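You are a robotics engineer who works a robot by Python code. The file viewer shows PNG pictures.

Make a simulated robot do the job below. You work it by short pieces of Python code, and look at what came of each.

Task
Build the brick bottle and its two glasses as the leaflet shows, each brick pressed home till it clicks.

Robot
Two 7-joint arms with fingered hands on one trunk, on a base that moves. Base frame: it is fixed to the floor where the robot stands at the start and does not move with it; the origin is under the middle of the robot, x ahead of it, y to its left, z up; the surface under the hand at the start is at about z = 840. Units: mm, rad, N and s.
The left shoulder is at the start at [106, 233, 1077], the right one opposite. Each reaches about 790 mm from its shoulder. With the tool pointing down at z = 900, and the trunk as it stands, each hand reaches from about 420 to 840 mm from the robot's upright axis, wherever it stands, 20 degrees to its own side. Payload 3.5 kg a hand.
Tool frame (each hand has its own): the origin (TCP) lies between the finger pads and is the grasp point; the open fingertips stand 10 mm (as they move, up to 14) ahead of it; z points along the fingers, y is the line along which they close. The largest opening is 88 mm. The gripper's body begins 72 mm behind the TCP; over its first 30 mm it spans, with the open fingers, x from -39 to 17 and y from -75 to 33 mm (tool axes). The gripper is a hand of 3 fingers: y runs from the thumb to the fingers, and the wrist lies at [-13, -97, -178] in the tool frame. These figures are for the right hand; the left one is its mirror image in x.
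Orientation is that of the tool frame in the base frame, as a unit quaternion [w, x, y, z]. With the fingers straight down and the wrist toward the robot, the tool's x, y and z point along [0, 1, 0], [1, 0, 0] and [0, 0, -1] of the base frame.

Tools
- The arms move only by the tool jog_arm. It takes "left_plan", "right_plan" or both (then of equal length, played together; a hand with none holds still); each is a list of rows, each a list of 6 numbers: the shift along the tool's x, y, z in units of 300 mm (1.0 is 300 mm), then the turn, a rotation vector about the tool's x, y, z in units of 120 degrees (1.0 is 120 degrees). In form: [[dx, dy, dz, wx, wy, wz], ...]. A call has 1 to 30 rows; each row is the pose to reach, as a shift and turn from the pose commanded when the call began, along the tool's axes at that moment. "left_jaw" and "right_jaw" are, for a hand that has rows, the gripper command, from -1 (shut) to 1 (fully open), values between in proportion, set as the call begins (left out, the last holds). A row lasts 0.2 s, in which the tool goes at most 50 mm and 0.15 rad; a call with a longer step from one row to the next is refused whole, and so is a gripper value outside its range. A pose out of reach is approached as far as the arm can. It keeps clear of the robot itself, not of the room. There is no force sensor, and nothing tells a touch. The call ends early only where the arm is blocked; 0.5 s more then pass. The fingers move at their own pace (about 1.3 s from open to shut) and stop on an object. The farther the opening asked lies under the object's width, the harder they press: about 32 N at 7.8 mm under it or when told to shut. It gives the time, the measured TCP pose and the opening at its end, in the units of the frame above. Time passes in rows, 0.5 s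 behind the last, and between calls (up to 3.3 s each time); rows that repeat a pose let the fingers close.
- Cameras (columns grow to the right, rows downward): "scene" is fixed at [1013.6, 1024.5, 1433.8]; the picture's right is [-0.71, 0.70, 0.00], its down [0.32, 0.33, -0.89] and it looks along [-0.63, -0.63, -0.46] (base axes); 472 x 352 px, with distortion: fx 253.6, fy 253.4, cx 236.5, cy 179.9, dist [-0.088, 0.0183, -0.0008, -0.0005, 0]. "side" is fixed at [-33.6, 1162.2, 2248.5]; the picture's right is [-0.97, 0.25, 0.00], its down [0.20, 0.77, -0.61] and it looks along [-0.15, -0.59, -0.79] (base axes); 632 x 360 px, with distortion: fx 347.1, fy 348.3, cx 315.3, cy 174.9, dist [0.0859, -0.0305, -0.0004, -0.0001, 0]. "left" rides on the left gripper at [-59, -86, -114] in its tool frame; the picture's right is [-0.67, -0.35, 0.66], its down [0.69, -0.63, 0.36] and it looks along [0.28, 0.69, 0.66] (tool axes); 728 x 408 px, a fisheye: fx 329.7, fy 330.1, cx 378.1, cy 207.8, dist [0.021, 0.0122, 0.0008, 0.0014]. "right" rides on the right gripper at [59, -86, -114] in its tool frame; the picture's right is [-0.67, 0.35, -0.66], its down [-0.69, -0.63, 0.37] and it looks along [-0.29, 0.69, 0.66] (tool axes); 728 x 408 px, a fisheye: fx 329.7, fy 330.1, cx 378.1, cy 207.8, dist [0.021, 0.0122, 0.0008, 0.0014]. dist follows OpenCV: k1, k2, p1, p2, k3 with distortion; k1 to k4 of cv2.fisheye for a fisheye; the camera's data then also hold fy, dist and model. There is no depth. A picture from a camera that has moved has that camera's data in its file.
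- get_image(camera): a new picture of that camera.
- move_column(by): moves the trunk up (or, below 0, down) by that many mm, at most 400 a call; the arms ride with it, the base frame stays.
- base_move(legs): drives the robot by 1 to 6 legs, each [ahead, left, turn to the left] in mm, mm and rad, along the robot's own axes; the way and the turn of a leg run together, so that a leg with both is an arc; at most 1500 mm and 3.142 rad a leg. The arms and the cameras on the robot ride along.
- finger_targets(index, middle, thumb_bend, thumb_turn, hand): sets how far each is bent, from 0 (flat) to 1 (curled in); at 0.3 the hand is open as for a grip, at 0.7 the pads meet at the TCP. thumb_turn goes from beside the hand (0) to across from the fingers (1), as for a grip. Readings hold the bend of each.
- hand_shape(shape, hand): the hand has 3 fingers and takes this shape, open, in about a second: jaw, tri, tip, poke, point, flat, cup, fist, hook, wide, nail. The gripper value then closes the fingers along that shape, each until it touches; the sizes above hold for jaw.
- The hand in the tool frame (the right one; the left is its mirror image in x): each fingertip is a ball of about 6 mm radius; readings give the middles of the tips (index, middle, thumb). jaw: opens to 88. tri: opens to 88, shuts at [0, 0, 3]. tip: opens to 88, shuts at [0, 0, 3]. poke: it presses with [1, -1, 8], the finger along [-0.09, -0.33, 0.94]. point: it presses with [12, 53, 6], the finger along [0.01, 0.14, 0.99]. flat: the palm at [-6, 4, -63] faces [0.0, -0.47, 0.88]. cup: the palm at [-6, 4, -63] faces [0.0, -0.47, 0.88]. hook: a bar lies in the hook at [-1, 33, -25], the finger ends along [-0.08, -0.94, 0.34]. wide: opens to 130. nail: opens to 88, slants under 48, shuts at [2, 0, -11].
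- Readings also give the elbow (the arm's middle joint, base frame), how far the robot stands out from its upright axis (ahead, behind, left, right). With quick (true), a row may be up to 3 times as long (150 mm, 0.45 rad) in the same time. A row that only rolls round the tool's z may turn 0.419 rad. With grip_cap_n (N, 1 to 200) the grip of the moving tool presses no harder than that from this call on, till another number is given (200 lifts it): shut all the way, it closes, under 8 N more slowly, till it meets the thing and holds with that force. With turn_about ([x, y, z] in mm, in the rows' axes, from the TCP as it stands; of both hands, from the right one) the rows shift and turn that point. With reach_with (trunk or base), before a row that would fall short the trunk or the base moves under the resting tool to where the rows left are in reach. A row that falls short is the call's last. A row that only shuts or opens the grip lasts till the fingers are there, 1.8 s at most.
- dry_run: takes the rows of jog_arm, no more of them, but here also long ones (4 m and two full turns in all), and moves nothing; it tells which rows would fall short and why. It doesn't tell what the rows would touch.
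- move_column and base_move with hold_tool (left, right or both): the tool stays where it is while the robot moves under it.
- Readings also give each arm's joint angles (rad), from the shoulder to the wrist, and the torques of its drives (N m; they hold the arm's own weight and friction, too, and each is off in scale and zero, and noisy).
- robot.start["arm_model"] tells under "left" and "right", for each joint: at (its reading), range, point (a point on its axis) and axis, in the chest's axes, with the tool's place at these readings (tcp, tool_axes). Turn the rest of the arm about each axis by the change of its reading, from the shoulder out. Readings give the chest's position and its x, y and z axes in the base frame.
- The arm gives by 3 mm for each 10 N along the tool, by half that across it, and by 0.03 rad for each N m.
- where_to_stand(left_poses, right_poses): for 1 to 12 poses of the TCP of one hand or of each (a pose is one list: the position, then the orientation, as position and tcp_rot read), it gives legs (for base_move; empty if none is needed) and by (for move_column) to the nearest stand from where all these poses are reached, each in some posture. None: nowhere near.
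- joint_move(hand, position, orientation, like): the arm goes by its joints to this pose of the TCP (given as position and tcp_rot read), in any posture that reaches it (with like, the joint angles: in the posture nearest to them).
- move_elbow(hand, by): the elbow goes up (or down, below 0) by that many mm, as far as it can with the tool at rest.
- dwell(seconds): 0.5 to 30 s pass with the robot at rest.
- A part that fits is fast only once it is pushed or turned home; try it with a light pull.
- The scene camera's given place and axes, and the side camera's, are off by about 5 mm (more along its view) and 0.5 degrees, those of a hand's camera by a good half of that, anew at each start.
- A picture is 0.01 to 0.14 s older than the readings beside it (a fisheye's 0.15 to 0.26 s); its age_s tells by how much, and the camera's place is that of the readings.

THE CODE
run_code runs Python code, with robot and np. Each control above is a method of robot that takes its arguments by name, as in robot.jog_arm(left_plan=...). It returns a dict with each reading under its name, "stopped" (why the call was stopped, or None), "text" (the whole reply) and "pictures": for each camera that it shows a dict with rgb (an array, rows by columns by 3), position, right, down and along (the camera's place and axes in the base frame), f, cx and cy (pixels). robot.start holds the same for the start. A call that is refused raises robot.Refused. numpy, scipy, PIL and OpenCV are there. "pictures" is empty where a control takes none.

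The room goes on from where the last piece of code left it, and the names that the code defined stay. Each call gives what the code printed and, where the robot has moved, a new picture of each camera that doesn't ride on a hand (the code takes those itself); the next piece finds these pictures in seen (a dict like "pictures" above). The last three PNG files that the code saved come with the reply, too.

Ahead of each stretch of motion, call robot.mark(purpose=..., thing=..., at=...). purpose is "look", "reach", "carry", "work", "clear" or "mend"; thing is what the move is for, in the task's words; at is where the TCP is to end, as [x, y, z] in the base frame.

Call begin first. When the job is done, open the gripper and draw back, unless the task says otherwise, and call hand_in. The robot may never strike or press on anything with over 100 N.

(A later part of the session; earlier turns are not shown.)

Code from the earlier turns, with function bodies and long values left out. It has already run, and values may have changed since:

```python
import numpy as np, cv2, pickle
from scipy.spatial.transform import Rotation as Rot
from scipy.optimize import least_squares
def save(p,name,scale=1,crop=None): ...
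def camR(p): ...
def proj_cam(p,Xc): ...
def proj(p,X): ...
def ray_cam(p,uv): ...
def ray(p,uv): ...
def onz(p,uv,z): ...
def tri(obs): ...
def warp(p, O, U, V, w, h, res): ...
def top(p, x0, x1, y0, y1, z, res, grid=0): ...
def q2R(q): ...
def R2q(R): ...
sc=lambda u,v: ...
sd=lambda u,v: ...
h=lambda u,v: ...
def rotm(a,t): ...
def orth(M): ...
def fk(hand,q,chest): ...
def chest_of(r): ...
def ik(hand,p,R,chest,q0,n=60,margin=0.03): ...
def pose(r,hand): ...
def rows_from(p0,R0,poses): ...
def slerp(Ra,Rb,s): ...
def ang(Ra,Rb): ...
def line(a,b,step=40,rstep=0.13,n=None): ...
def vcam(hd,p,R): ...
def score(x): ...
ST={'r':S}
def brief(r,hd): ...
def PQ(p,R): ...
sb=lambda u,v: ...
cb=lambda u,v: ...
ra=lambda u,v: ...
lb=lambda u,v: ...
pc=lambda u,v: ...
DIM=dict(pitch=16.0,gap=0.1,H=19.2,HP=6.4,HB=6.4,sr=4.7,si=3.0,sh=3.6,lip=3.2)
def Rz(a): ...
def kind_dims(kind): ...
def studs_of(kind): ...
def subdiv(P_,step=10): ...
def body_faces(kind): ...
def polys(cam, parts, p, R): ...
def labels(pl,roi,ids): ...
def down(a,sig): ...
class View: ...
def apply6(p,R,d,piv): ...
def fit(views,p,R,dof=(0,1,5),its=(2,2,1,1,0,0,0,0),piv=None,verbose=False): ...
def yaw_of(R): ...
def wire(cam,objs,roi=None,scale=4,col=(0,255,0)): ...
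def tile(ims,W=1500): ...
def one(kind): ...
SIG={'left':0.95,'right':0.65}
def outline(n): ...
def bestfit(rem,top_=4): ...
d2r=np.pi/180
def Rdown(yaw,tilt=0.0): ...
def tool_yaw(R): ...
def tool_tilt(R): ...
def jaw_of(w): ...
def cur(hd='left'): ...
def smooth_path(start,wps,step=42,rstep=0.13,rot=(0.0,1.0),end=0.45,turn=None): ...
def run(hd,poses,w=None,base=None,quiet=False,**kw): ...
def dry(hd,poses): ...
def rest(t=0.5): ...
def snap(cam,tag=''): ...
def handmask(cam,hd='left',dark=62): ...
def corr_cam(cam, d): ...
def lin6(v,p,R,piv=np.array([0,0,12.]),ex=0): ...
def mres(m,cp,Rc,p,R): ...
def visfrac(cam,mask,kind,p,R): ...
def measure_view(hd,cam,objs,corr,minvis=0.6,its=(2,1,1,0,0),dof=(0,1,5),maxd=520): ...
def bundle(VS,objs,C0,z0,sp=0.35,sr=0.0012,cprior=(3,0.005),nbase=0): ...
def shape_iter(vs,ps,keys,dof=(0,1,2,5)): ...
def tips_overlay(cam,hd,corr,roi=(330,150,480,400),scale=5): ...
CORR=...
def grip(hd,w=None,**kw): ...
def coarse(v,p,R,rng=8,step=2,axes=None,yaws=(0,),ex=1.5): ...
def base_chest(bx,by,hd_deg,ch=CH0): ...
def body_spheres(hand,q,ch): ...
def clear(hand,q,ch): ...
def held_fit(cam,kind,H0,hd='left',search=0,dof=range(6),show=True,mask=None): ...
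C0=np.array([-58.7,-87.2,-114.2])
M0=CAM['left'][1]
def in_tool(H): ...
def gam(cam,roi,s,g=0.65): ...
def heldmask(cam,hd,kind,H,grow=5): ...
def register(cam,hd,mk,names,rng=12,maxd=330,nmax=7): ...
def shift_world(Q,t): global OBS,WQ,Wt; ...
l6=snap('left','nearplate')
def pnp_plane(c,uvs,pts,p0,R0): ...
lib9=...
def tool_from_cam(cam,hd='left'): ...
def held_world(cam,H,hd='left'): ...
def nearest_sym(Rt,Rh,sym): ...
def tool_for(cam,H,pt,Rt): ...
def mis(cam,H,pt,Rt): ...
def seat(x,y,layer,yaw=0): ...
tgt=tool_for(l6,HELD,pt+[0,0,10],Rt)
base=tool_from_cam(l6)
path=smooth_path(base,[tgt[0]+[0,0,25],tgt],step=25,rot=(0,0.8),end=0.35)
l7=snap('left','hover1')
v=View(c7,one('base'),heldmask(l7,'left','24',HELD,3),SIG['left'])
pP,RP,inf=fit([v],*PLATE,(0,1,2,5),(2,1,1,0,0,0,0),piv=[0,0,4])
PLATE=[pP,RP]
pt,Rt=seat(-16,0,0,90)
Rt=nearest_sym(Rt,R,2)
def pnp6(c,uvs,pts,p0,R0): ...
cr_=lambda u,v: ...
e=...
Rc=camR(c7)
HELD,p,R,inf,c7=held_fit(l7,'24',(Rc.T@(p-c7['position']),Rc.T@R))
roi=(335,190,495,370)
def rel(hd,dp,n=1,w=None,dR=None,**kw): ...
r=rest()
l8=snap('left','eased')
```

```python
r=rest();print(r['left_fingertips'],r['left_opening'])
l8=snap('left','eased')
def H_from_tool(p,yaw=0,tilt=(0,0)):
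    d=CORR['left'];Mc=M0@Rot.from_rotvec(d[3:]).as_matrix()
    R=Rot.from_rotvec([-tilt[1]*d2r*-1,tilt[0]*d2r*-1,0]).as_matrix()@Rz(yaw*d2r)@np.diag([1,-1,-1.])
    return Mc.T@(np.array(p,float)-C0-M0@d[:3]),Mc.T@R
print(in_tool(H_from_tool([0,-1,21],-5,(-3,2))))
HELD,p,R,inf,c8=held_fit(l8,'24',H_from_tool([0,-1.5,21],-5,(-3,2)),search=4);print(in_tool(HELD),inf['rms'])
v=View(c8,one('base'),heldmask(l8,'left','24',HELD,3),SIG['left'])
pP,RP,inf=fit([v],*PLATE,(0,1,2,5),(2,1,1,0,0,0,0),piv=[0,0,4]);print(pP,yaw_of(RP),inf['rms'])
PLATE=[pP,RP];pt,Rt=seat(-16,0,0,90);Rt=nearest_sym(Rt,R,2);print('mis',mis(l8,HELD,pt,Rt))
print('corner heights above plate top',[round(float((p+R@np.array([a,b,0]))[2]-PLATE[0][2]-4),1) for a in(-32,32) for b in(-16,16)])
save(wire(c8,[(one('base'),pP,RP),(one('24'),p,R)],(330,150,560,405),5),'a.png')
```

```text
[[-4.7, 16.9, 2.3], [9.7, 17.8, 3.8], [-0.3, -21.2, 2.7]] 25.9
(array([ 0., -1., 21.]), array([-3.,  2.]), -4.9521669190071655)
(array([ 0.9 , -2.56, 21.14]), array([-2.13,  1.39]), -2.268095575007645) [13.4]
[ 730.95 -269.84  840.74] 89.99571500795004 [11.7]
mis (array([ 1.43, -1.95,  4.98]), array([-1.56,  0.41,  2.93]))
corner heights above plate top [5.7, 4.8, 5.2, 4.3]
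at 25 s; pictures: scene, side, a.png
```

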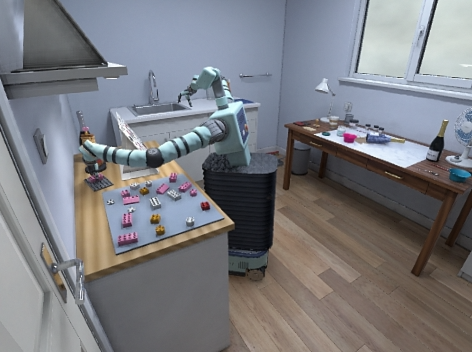

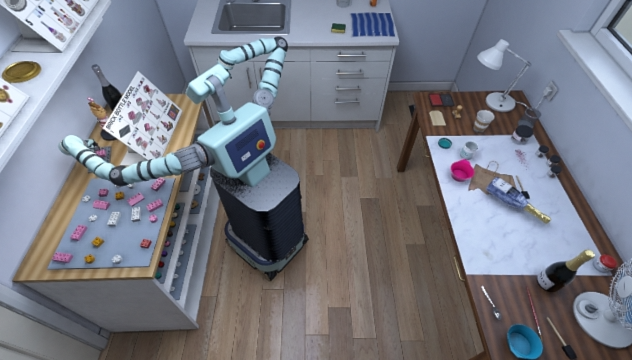

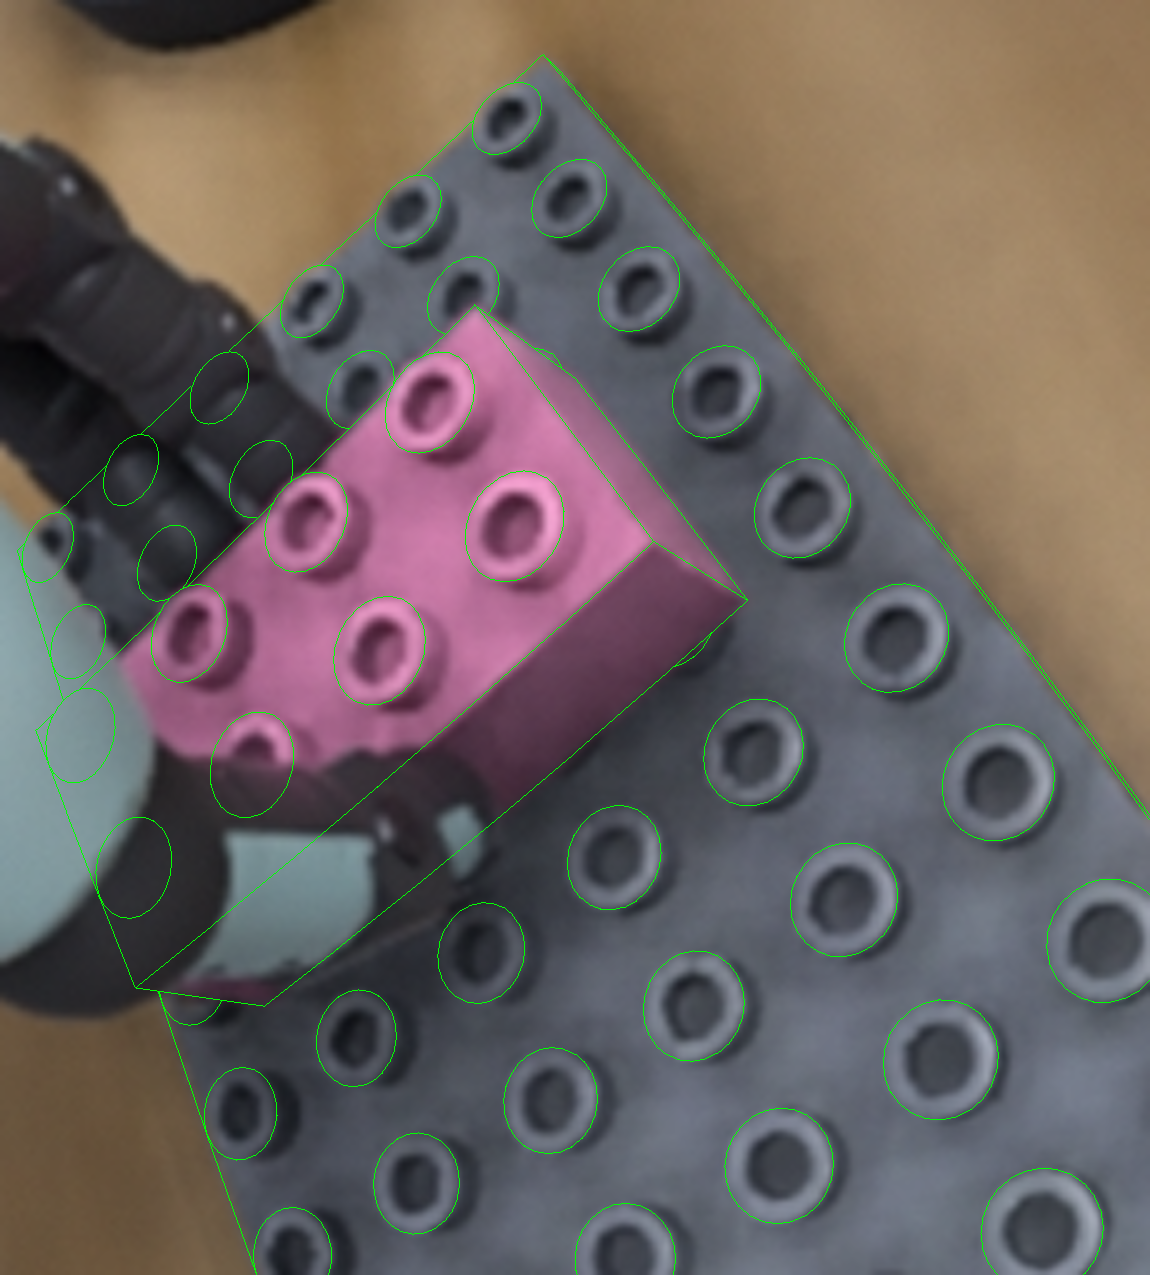

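```python
def look_base(tag,kind='24',sym=2,target=None,search=0,show=True):
    global HELD,PLATE
    l=snap('left',tag)
    HELD,p,R,inf,c=held_fit(l,kind,HELD,search=search)
    v=View(c,one('base'),heldmask(l,'left',kind,HELD,3),SIG['left'])
    pP,RP,inf2=fit([v],*PLATE,(0,1,2,5),(2,1,0,0,0),piv=[0,0,4]);PLATE=[pP,RP]
    pt,Rt=seat(*target);Rt=nearest_sym(Rt,R,sym)
    print('held',in_tool(HELD),inf['rms'],'plate',pP,round(yaw_of(RP),2),inf2['rms'],'\nmis',mis(l,HELD,pt,Rt),'toolcam',tool_from_cam(l)[0],'tips',ST['r']['left_fingertips'],ST['r']['left_opening'],'tq',ST['r']['left_joint torques'])
    if show: save(np.hstack([gam(l,(335,180,515,380),4,0.6),wire(c,[(one('base'),pP,RP),(one(kind),p,R)],(335,180,515,380),4)]),'a.png')
    return l,pt,Rt
robot.mark(purpose='carry',thing='first pink 2x4 brick to the base plate',at=[float(v) for v in tool_for(l8,HELD,pt,Rt)[0]])
tgt=tool_for(l8,HELD,pt+[0,0,5.3],Rt);base=tool_from_cam(l8)
run('left',line(base,tgt,n=2),base=base);rest()
l9,pt,Rt=look_base('hover',target=(-16,0,0,90))
```

```text
t26.0 stop=None pos[ 729.  -288.2  871.9] err[-1.76 -0.32  0.65] yaw-92.72 tilt[-2.55 -1.31] open27.3 J[ 1.13  1.11 -0.43  0.91  2.07 -1.52 -0.33] el[544.9, 13.6, 1009.0]
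held (array([ 0.89, -2.86, 21.37]), array([-2.7 ,  1.86]), -2.224310639220918) [14.2] plate [ 729.47 -269.17  841.31] 89.99 [12.6] 
mis (array([ 0.17, -0.91,  4.91]), array([ 0.28, -0.31, -0.4 ])) toolcam [ 729.54 -288.35  871.68] tips [[-5.2, 17.8, 3.2], [9.7, 17.8, 3.8], [-1.8, -20.9, 1.8]] 26.8 tq [12.1, 10.0, 4.68, 2.3, 0.26, 0.29, 0.02]
at 26 s; pictures: scene, side, a.png
```

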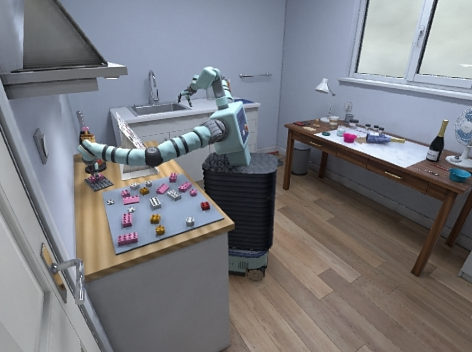

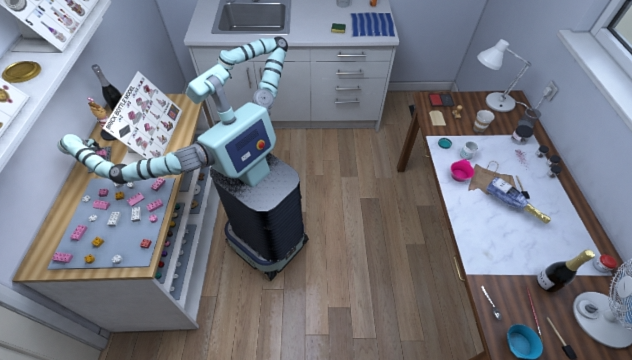

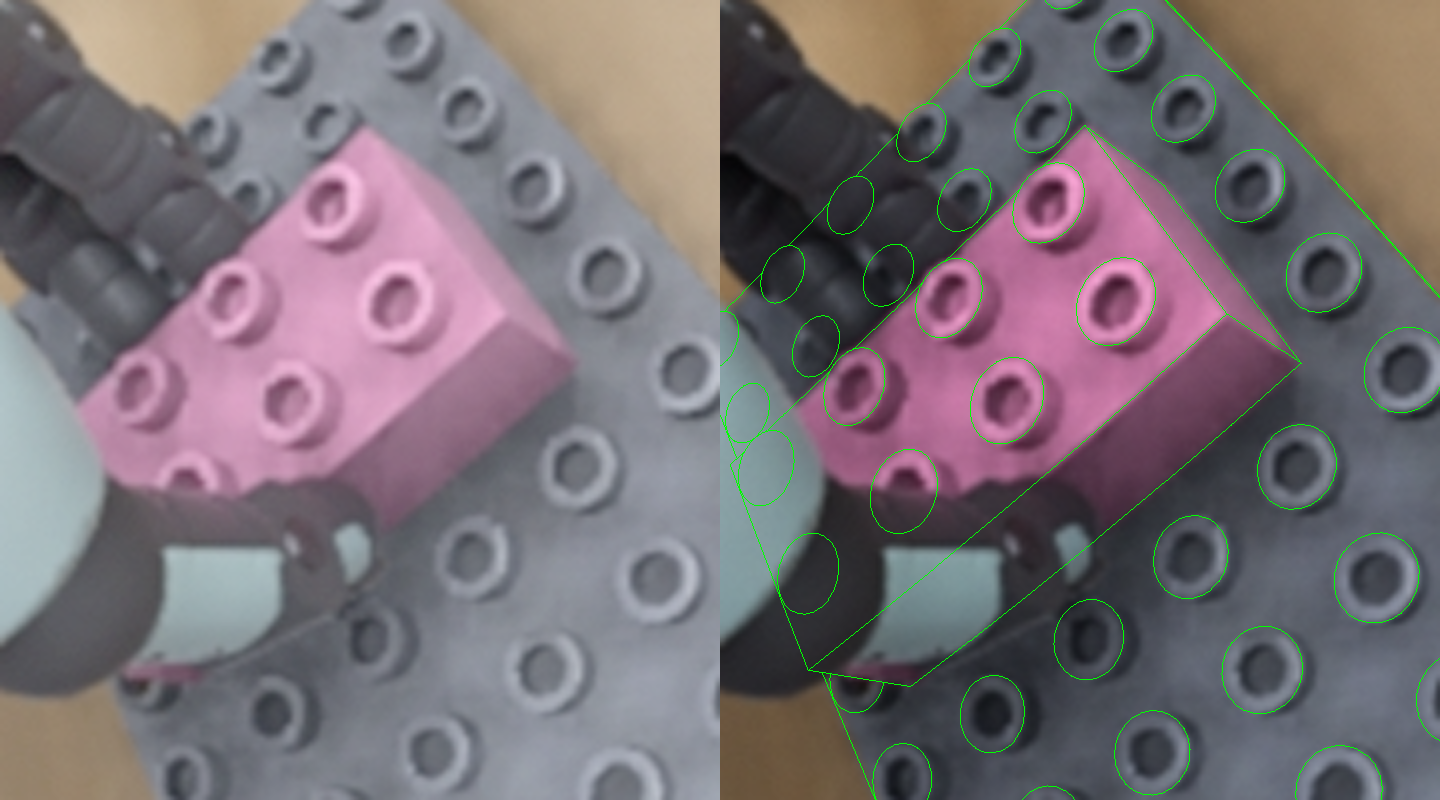

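```python
base=tool_from_cam(l9)
path=[tool_for(l9,HELD,pt+[0,0,dz],Rt) for dz in (4.9,3,0.5,-2.5)]
robot.mark(purpose='work',thing='press the first pink 2x4 brick home',at=[float(v) for v in path[-1][0]])
run('left',path,base=base);rest()
l10,pt,Rt=look_base('press1',target=(-16,0,0,90))
```

```text
t27.8 stop=None pos[ 729.1 -286.9  864.8] err[-0.4   0.44  0.52] yaw-92.14 tilt[-2.9  -1.66] open25.2 J[ 1.11  1.1  -0.43  0.91  2.07 -1.51 -0.33] el[548.1, 16.1, 1006.4]
held (array([ 2.03, -1.26, 21.69]), array([-3.81,  0.72]), -2.5775134474756767) [30.0] plate [ 729.31 -268.21  840.83] 90.0 [12.3] 
mis (array([ 1.27, -2.  , -1.66]), array([-1.09, -1.01,  0.49])) toolcam [ 729.58 -286.76  864.96] tips [[-4.2, 17.8, 3.8], [9.7, 17.8, 3.8], [-1.1, -23.2, 2.1]] 26.9 tq [10.57, 9.41, 4.16, 1.88, 0.12, 0.17, -0.02]
at 28 s; pictures: scene, side, a.png
```

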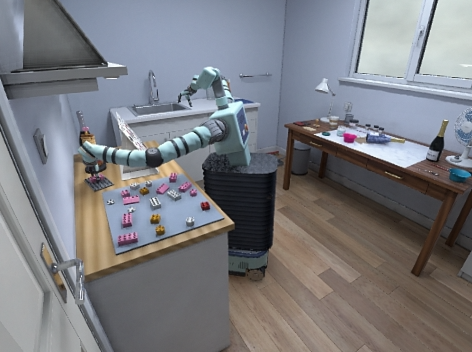

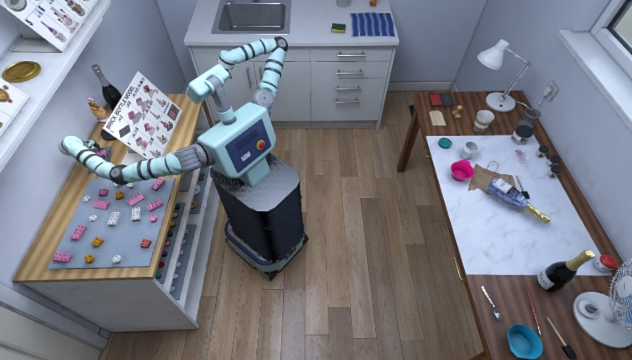

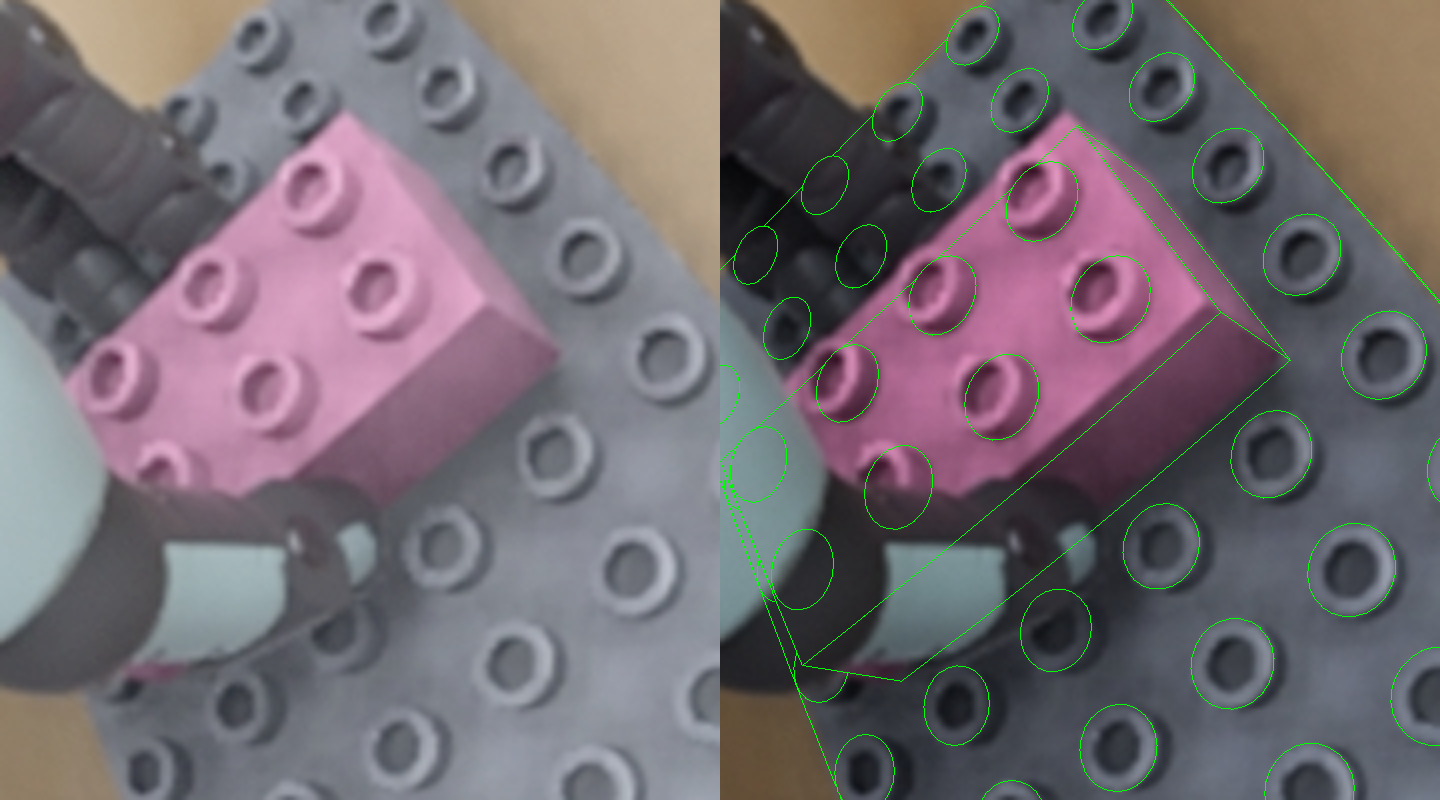

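```python
lib10 = r'''
def nscore(v,pp,RR,ex=1.0):
    if not v.prep(v.cam,pp,RR,ex): return 1e9
    m=v.mask[v.roi[1]:v.roi[3],v.roi[0]:v.roi[2]]
    d=(v.I-cv2.GaussianBlur(v.I*m[...,None],(0,0),4)/(cv2.GaussianBlur(m,(0,0),4)[...,None]+1e-3))[v.sel]
    return v.rms/np.sqrt((d**2).sum(1).mean())
def robust_fit(v,cands,rng=3,thr=0.62):
    best=min(cands,key=lambda a:nscore(v,*a));p,R=best
    # search across the view ray, then refine in stages
    e3=p-v.cam['position'];e3/=np.linalg.norm(e3);e1=np.cross(e3,[0,0,1.]);e1/=np.linalg.norm(e1);e2=np.cross(e3,e1)
    if rng: p,R=coarse(v,p,R,rng,1.5,axes=[e1,e2],ex=1.0)
    p,R,inf=fit([v],p,R,(0,1,5),(1,0));p,R,inf=fit([v],p,R,(0,1,2,5),(0,0));p,R,inf=fit([v],p,R,range(6),(0,0,0,0,0,0))
    inf['score']=round(float(nscore(v,p,R,0)),2)
    return p,R,inf
def to_H(c,p,R): Rc=camR(c);return (Rc.T@(p-c['position']),Rc.T@R)
'''
open('lib10.py','w').write(lib10); exec(lib10)
c=corr_cam(l10,CORR['left']);v=View(c,one('24'),handmask(l10),SIG['left'])
p,R,inf=robust_fit(v,[(pt+[0,0,dz],Rt) for dz in range(0,6)]);HELD=to_H(c,p,R)
print(in_tool(HELD),inf['rms'],inf['score'],mis(l10,HELD,pt,Rt))
save(wire(c,[(one('base'),*PLATE),(one('24'),p,R)],(335,180,515,380),6),'a.png')
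```

```text
(array([ 0.76, -2.93, 16.42]), array([-3.57,  2.  ]), -2.2916172177605802) [12.2] 0.39 (array([ 0.32, -0.14,  3.62]), array([ 0.2 , -0.83,  0.21]))
at 28 s; pictures: a.png
```

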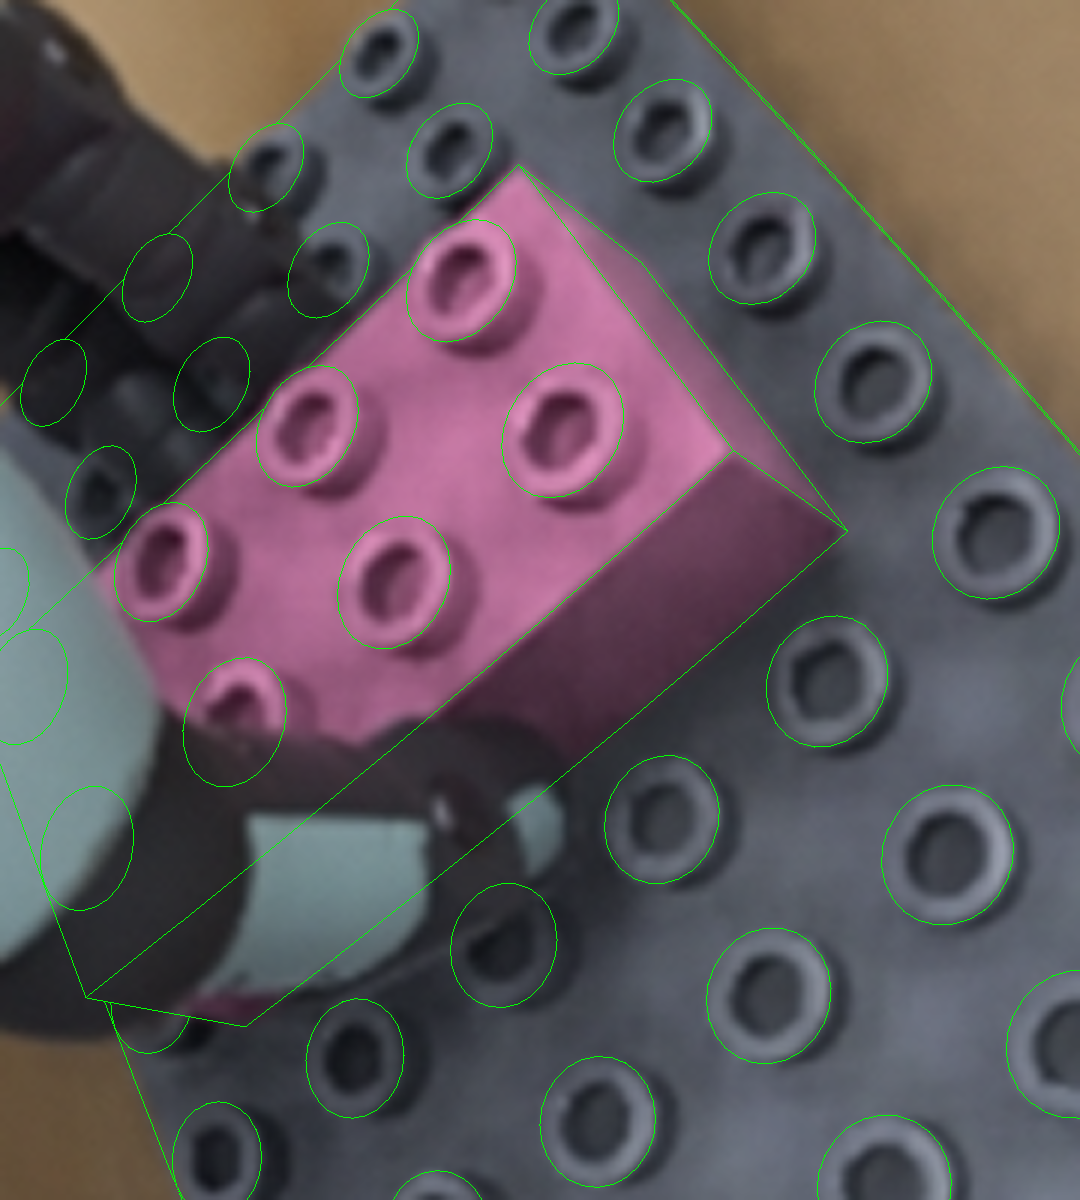

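```python
ph,Rh=held_world(l10,HELD);base=tool_from_cam(l10)
Rv=Rdown(-90*d2r)
top_=ph+[0,0,23.2]
up=(np.array([ph[0]-1,ph[1],top_[2]+15]),Rv)
run('left',[base,(base[0]+[0,0,9],base[1]),(up[0]-[0,0,3],slerp(base[1],Rv,0.7)),up],w=38,base=base)
r=grip('left',w=0)
l11=snap('left','abovepress');save(l11,'l.png',2)
c=corr_cam(l11,CORR['left']);mk=handmask(l11)
v=View(c,one('24'),mk,SIG['left']);p,R,inf=robust_fit(v,[(ph,Rh)]);HB_=to_H(c,p,R)
v=View(c,one('base'),heldmask(l11,'left','24',HB_,3),SIG['left']);pP,RP,inf2=fit([v],*PLATE,(0,1,2,5),(2,1,1,0,0,0),piv=[0,0,4]);PLATE=[pP,RP]
pt,Rt=seat(-16,0,0,90);Rt=nearest_sym(Rt,R,2);print(in_tool(HB_),inf['score'],inf2['rms'],pP,mis(l11,HB_,pt,Rt),r['left_joint torques'])
save(wire(c,[(one('base'),*PLATE),(one('24'),p,R)],(335,180,535,400),5),'a.png')
```

```text
t30.4 stop=None pos[ 729.5 -285.6  885.4] err[ 0.87 -1.26 -1.24] yaw-90.34 tilt[0.   0.11] open37.1 J[ 1.12  1.15 -0.45  1.02  2.02 -1.5  -0.23] el[553.3, 25.9, 1013.7]
t 32.3 open 0.0 tips [[-4.4, 2.2, 3.8], [9.1, 1.3, 3.2], [0.1, -5.9, 3.3]] bend [0.7, 0.71, 0.7, 1.0] pos [729.5, -285.6, 885.6] None
(array([ 1.46, -0.62, 37.09]), array([-0.92, -0.03]), -0.7366891581569917) 0.71 [13.3] [ 730.35 -268.95  842.38] (array([ 0.54, -0.36,  3.05]), array([-0.11, -0.93,  0.41])) [11.93, 9.99, 4.83, 1.84, 0.25, 0.29, 0.03]
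at 32 s; pictures: scene, side, l.png, a.png
```

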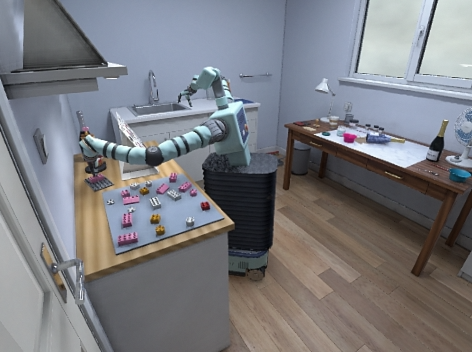

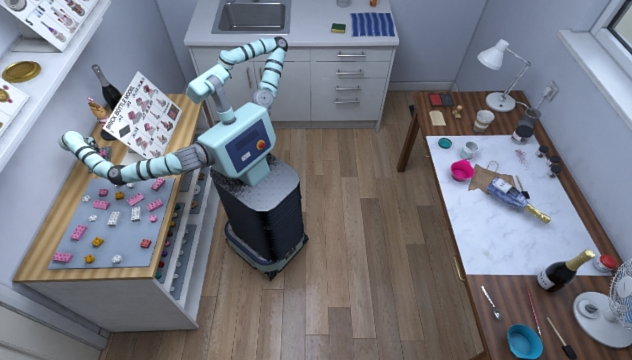

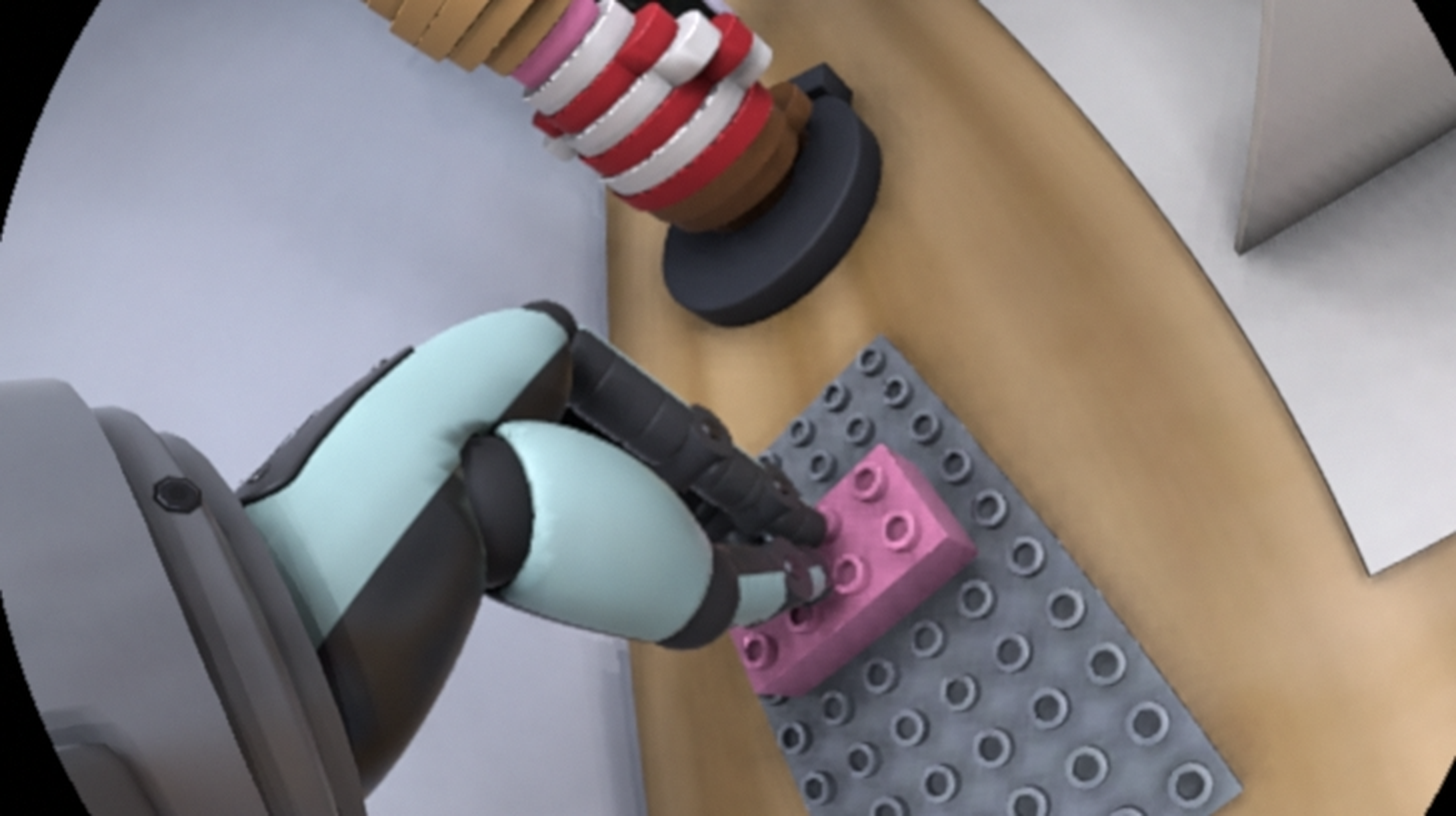

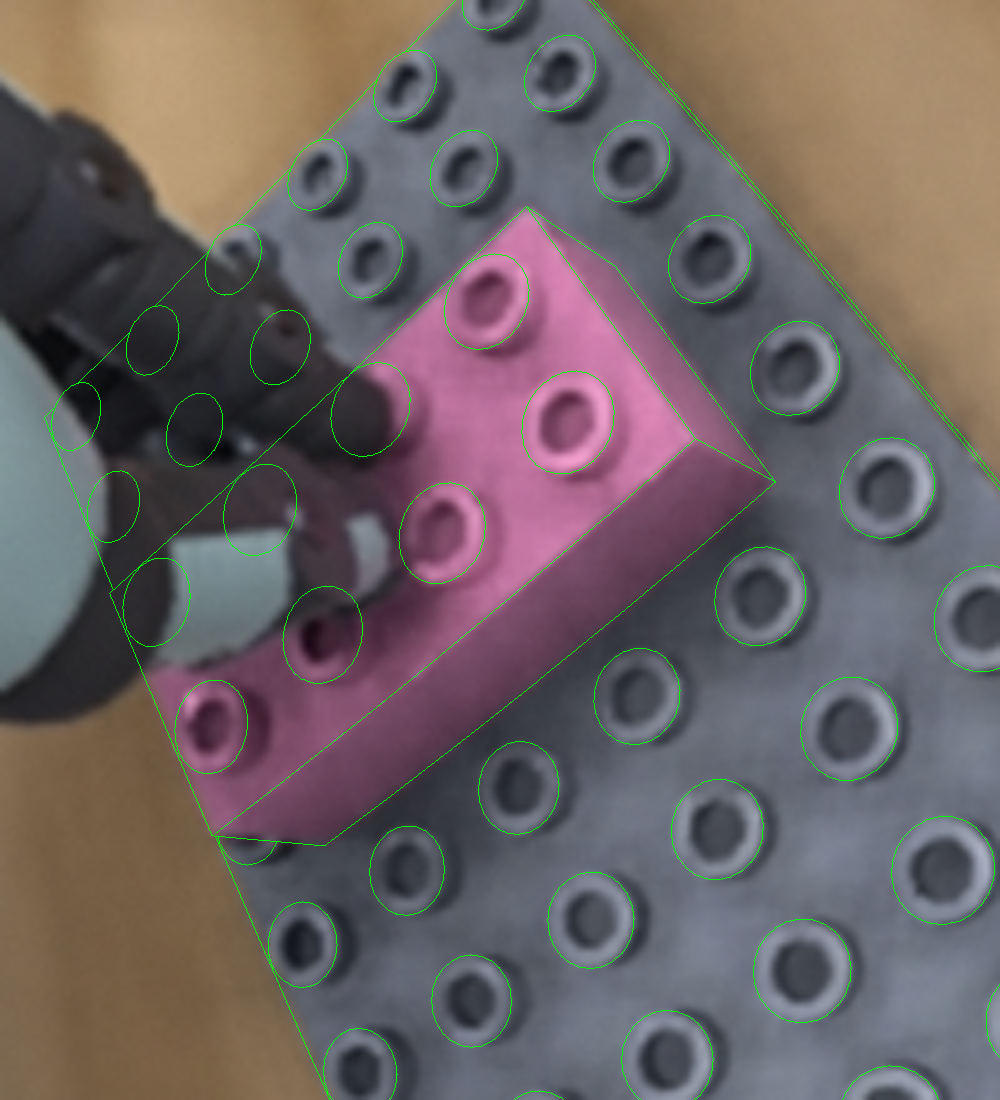

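```python
def force(r,r0,hd='left'):
    p,R,pts,ax=fk(hd,r[hd+'_joint angles'],chest_of(r));J=np.cross(ax,p-pts)/1000
    dt=np.array(r[hd+'_joint torques'])-np.array(r0[hd+'_joint torques'])
    w=1/np.array([0.7,0.7,0.5,0.5,0.08,0.08,0.08])
    return -np.linalg.lstsq(J*w[:,None],dt*w,rcond=None)[0]
r0=ST['r'];z0=tool_from_cam(l11)[0][2]-PLATE[0][2]
rel('left',[1,0,-15],n=4);r=rest()
def look_part(tag,kind,target,sym=2,dzs=range(0,5),show=True):
    global PLATE
    l=snap('left',tag);c=corr_cam(l,CORR['left']);mk=handmask(l)
    pt,Rt=seat(*target)
    v=View(c,one('base'),heldmask(l,'left',kind,to_H(c,pt+[0,0,2],Rt),8),SIG['left']);pP,RP,inf2=fit([v],*PLATE,(0,1,2,5),(3,2,2,1,1,0,0,0),piv=[0,0,4]);PLATE=[pP,RP]
    pt,Rt=seat(*target)
    v=View(c,one(kind),mk,SIG['left']);p,R,inf=robust_fit(v,[(pt+[0,0,dz],Rt) for dz in dzs]);H=to_H(c,p,R)
    print('part',in_tool(H),inf['score'],'plate',pP,round(yaw_of(RP),2),inf2['rms'],'\nmis',mis(l,H,pt,Rt),'tool over plate',tool_from_cam(l)[0]-pP,'tips',ST['r']['left_fingertips'],ST['r']['left_opening'])
    if show: save(np.hstack([gam(l,(335,180,515,380),4,0.6),wire(c,[(one('base'),pP,RP),(one(kind),p,R)],(335,180,515,380),4)]),'a.png')
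    return l,H
l12,H=look_part('press2','24',(-16,0,0,90));print(z0,'F',force(r,r0),r['left_joint torques'])
```

```text
t33.6 stop=None pos[ 730.2 -283.3  877.5] err[-0.3  2.3  6.9] yaw-90.34 tilt[ 0.23 -0.23] open0.0 J[ 1.11  1.14 -0.44  1.    2.01 -1.48 -0.25] el[550.7, 25.9, 1014.2]
part (array([ 1.3 , -0.25, 30.38]), array([-0.21, -0.79]), 179.3338688577895) 0.63 plate [ 729.88 -269.46  841.6 ] 90.01 [11.8] 
mis (array([-0.22,  0.1 ,  3.05]), array([1.08, 0.48, 0.2 ])) tool over plate [ -1.22 -16.19  37.43] tips [[-4.5, -1.1, 1.4], [8.9, -1.1, 1.7], [2.4, -3.2, 1.5]] 0.0
44.13845428184686 F [-1.67  0.85 13.13] [5.42, 6.86, 0.52, 0.13, -0.83, -0.63, -0.04]
at 34 s; pictures: scene, side, a.png
```

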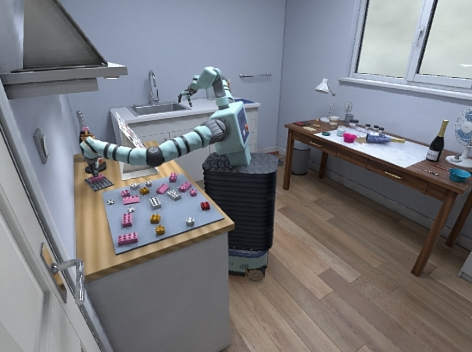

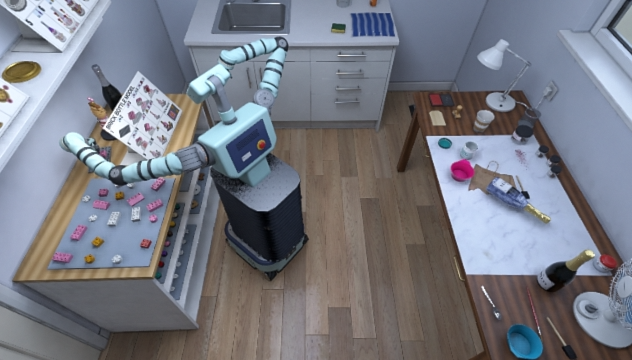

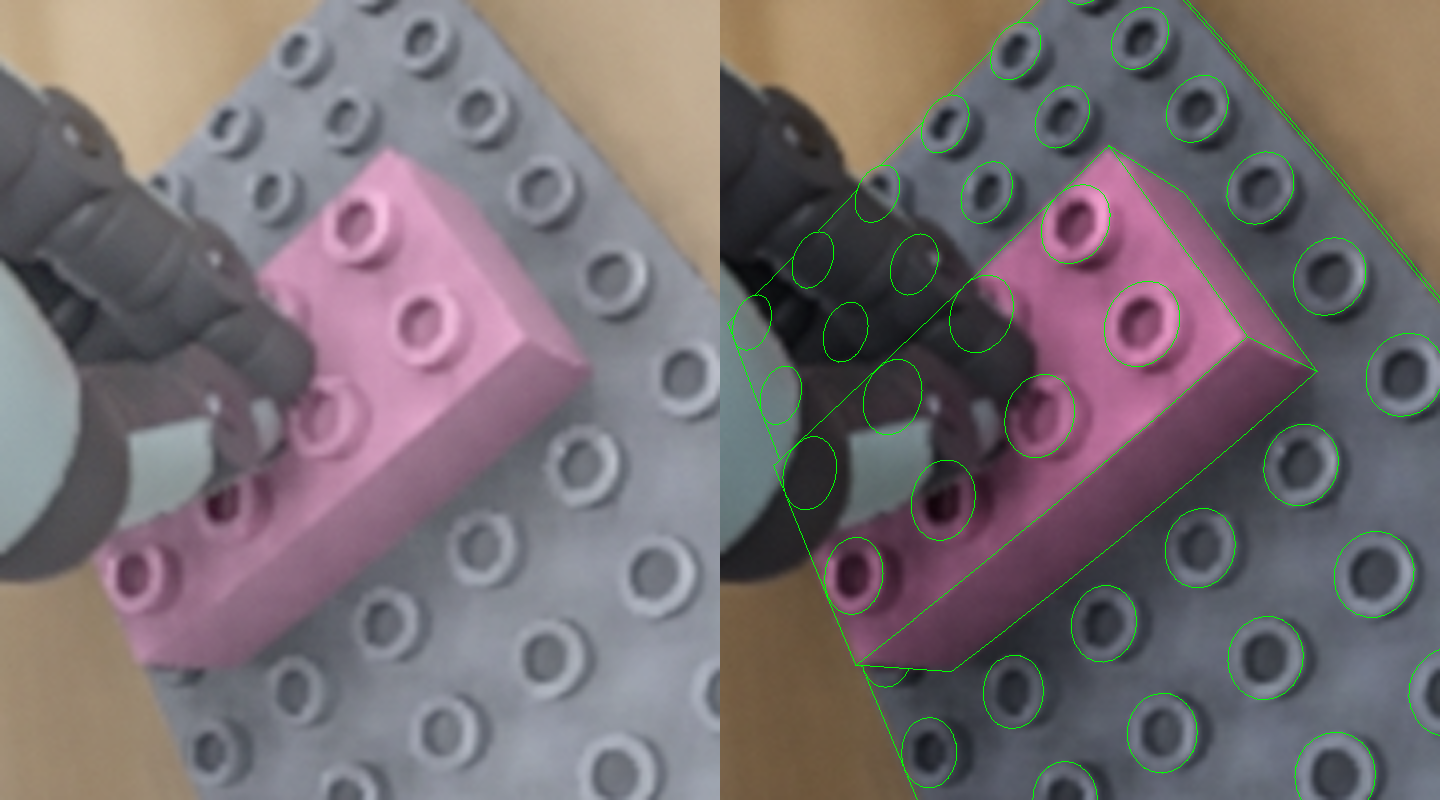

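```python
rel('left',[0,0,-8],n=3);r=rest()
l13,H=look_part('press3','24',(-16,0,0,90));print('F',force(r,r0),r['left_joint torques'],r['left_bend'])
```

```text
t35.0 stop=None pos[ 727.7 -285.2  875.1] err[-2.1 -1.6  5.5] yaw-90.35 tilt[ 0.34 -0.46] open0.0 J[ 1.1   1.13 -0.44  0.99  2.   -1.47 -0.26] el[549.0, 21.3, 1011.5]
part (array([ 1.6 , -0.67, 30.63]), array([-0.05,  0.25]), 179.3779130901099) 0.65 plate [ 729.54 -269.39  842.48] 90.27 [11.2] 
mis (array([-0.41,  0.33, -0.28]), array([0.18, 0.41, 0.24])) tool over plate [ -1.3  -16.78  34.34] tips [[-4.5, -1.1, 1.4], [9.0, -2.7, 1.9], [2.4, -3.2, 1.5]] 0.0
F [ 0.34  2.2  21.03] [1.74, 3.45, -2.08, -0.88, -0.88, -1.14, -0.02] [0.72, 0.73, 0.71, 1.0]
at 36 s; pictures: scene, side, a.png
```

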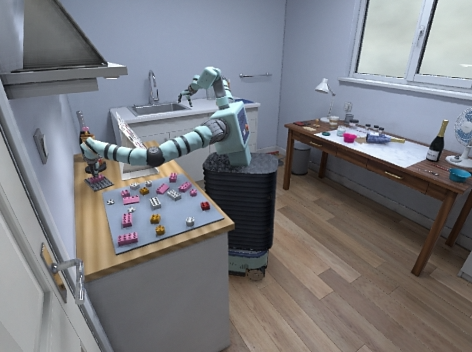

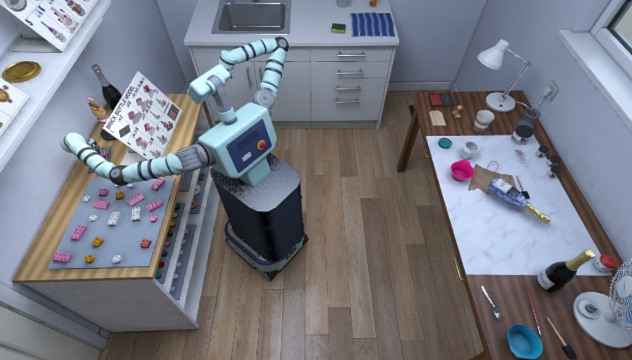

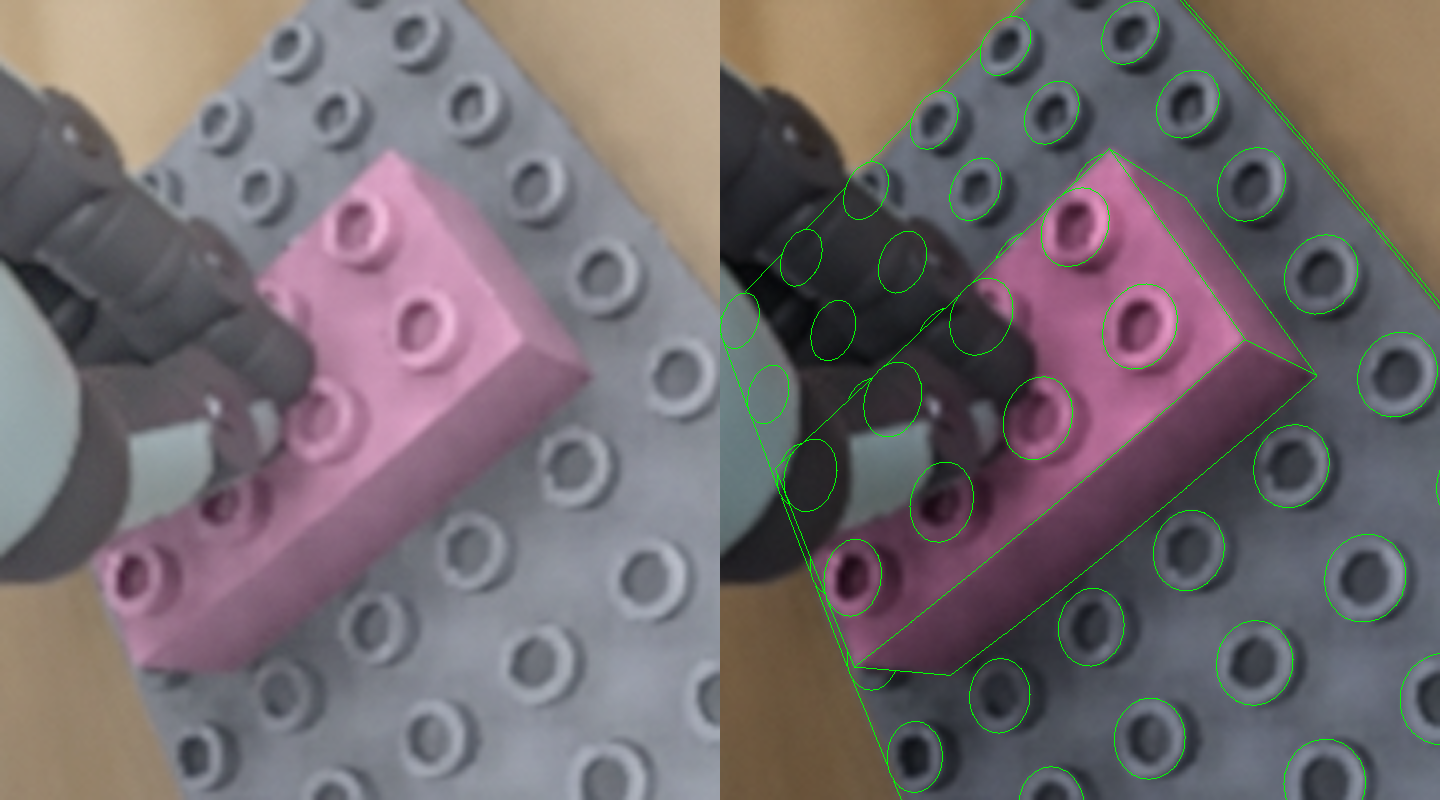

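```python
act=tool_from_cam(l13);CMD=(act[0]-[0,0,13.2],Rdown(-90.1*d2r))
pb_,Rb_=seat(-16,0,0,90)
above=(np.array([pb_[0],pb_[1]-1.5,act[0][2]+8]),CMD[1])
robot.mark(purpose='reach',thing='the seated pink brick, as a handle for the base plate',at=[float(pb_[0]),float(pb_[1]),float(pb_[2]+15.5)])
run('left',line(CMD,above,n=2),base=CMD)
low=(np.array([pb_[0],pb_[1]-1.5,pb_[2]+15.5]),CMD[1])
run('left',[above]*3+line(above,low,n=3),base=above,w=46)
r=grip('left',w=23,grip_cap_n=200);r=rest();print(r['left_opening'],r['left_fingertips'])
l14,H=look_part('regrip','24',(-16,0,0,90),dzs=[0]);HELD=H
```

```text
t37.1 stop=None pos[ 732.5 -285.3  882.5] err[ 2.89  1.59 -2.32] yaw-90.34 tilt[-0.   -0.11] open0.0 J[ 1.12  1.14 -0.45  0.99  2.01 -1.5  -0.24] el[548.3, 23.1, 1019.0]
t40.1 stop=None pos[ 732.9 -284.   860.9] err[ 3.29  2.89 -1.08] yaw-90.34 tilt[-0.   -0.11] open45.5 J[ 1.09  1.12 -0.44  0.99  1.99 -1.46 -0.28] el[546.9, 23.9, 1005.1]
t 41.2 open 24.3 tips [[-9.3, 17.6, 3.0], [9.4, 19.9, 2.4], [1.7, -18.6, 1.5]] bend [0.59, 0.57, 0.6, 1.0] pos [732.7, -283.9, 860.4] None
27.0 [[-4.9, 20.3, 3.2], [9.4, 19.9, 2.4], [0.1, -19.6, 1.9]]
part (array([ 1.09,  0.24, 15.28]), array([-0.57,  0.19]), -179.35943497470544) 0.43 plate [ 731.75 -268.98  840.74] 89.83 [22.3] 
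mis (array([-0.8 ,  0.51,  0.6 ]), array([-0.14,  0.6 , -0.78])) tool over plate [ -0.35 -16.25  19.88] tips [[-4.9, 20.3, 3.2], [9.4, 19.9, 2.4], [0.1, -19.6, 1.9]] 27.0
at 42 s; pictures: scene, side, a.png
```

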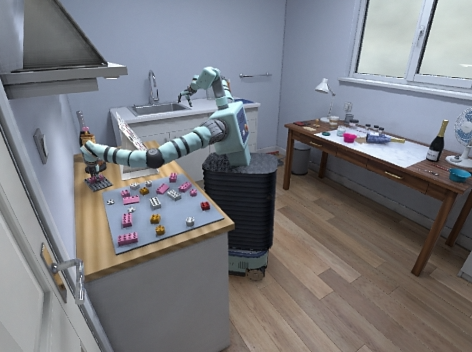

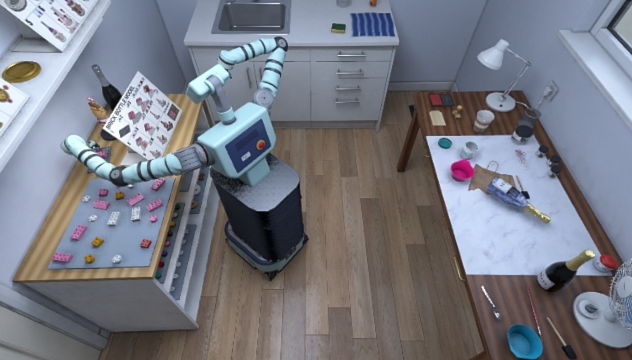

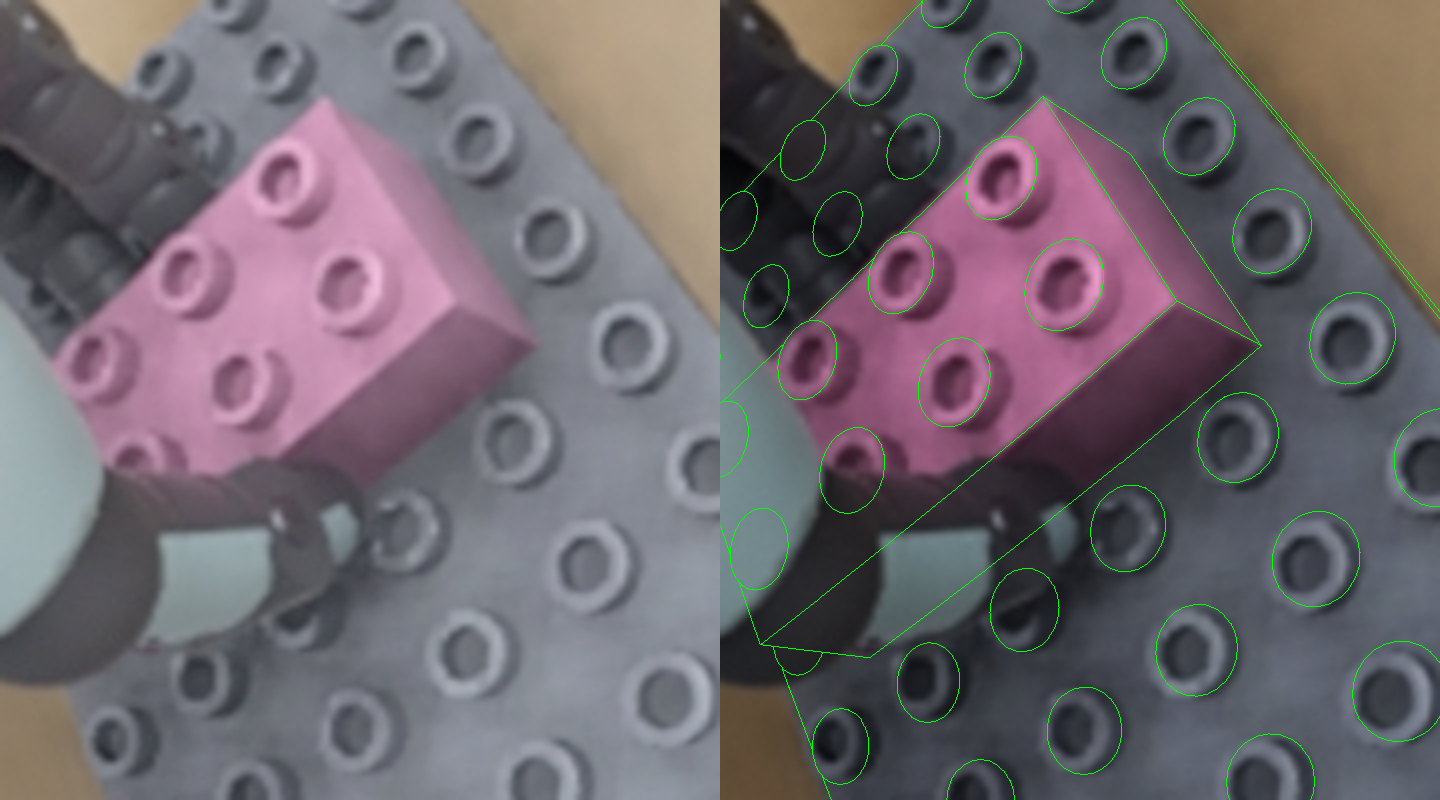

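```python
r0=ST['r']
robot.mark(purpose='work',thing='light pull on the first pink brick',at=[float(v) for v in cur()[0]+[0,0,10]])
rel('left',[0,0,10],n=3);r=rest();print(force(r,r0),r['left_opening'],r['left_fingertips'])
l15=snap('left','lifted');save(l15,'l.png',2)
c=corr_cam(l15,CORR['left']);v=View(c,one('24'),handmask(l15),SIG['left'])
p,R,inf=robust_fit(v,[held_world(l15,HELD)]);HELD=to_H(c,p,R);print(in_tool(HELD),inf['score'])
Rp=nearest_sym(R@Rz(90*d2r),PLATE[1],2);pp=p-Rp@np.array([-16,0,4.])
v=View(c,one('base'),heldmask(l15,'left','24',HELD,4),SIG['left']);pp,Rp,inf=fit([v],pp,Rp,range(6),(2,1,1,0,0,0,0),piv=[0,0,4]);print(pp,yaw_of(Rp),np.degrees(Rp[:2,2]),inf['rms'])
print('brick on plate',Rp.T@(p-pp),np.degrees(Rot.from_matrix(Rp.T@R).as_rotvec()))
save(wire(c,[(one('base'),pp,Rp),(one('24'),p,R)],(330,130,620,405),4),'a.png')
```

```text
t42.9 stop=None pos[ 731.2 -284.6  870.6] err[-1.6 -0.6 -0.1] yaw-90.23 tilt[ 0. -0.] open26.2 J[ 1.1   1.13 -0.44  0.99  2.   -1.48 -0.26] el[549.7, 24.9, 1007.1]
[ 0.52 -0.72 -1.63] 26.7 [[-5.2, 19.0, 2.6], [9.8, 20.3, 2.9], [-0.3, -18.7, 1.6]]
(array([ 0.85, -0.27, 14.97]), array([ 0.04, -0.01]), 179.9434292936697) 0.42
[ 731.58 -269.68  852.02] 89.45312604299889 [0.84 0.25] [11.8]
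brick on plate [-15.65  -0.23   4.59] [-0.77  0.39 90.35]
at 44 s; pictures: scene, side, l.png, a.png
```

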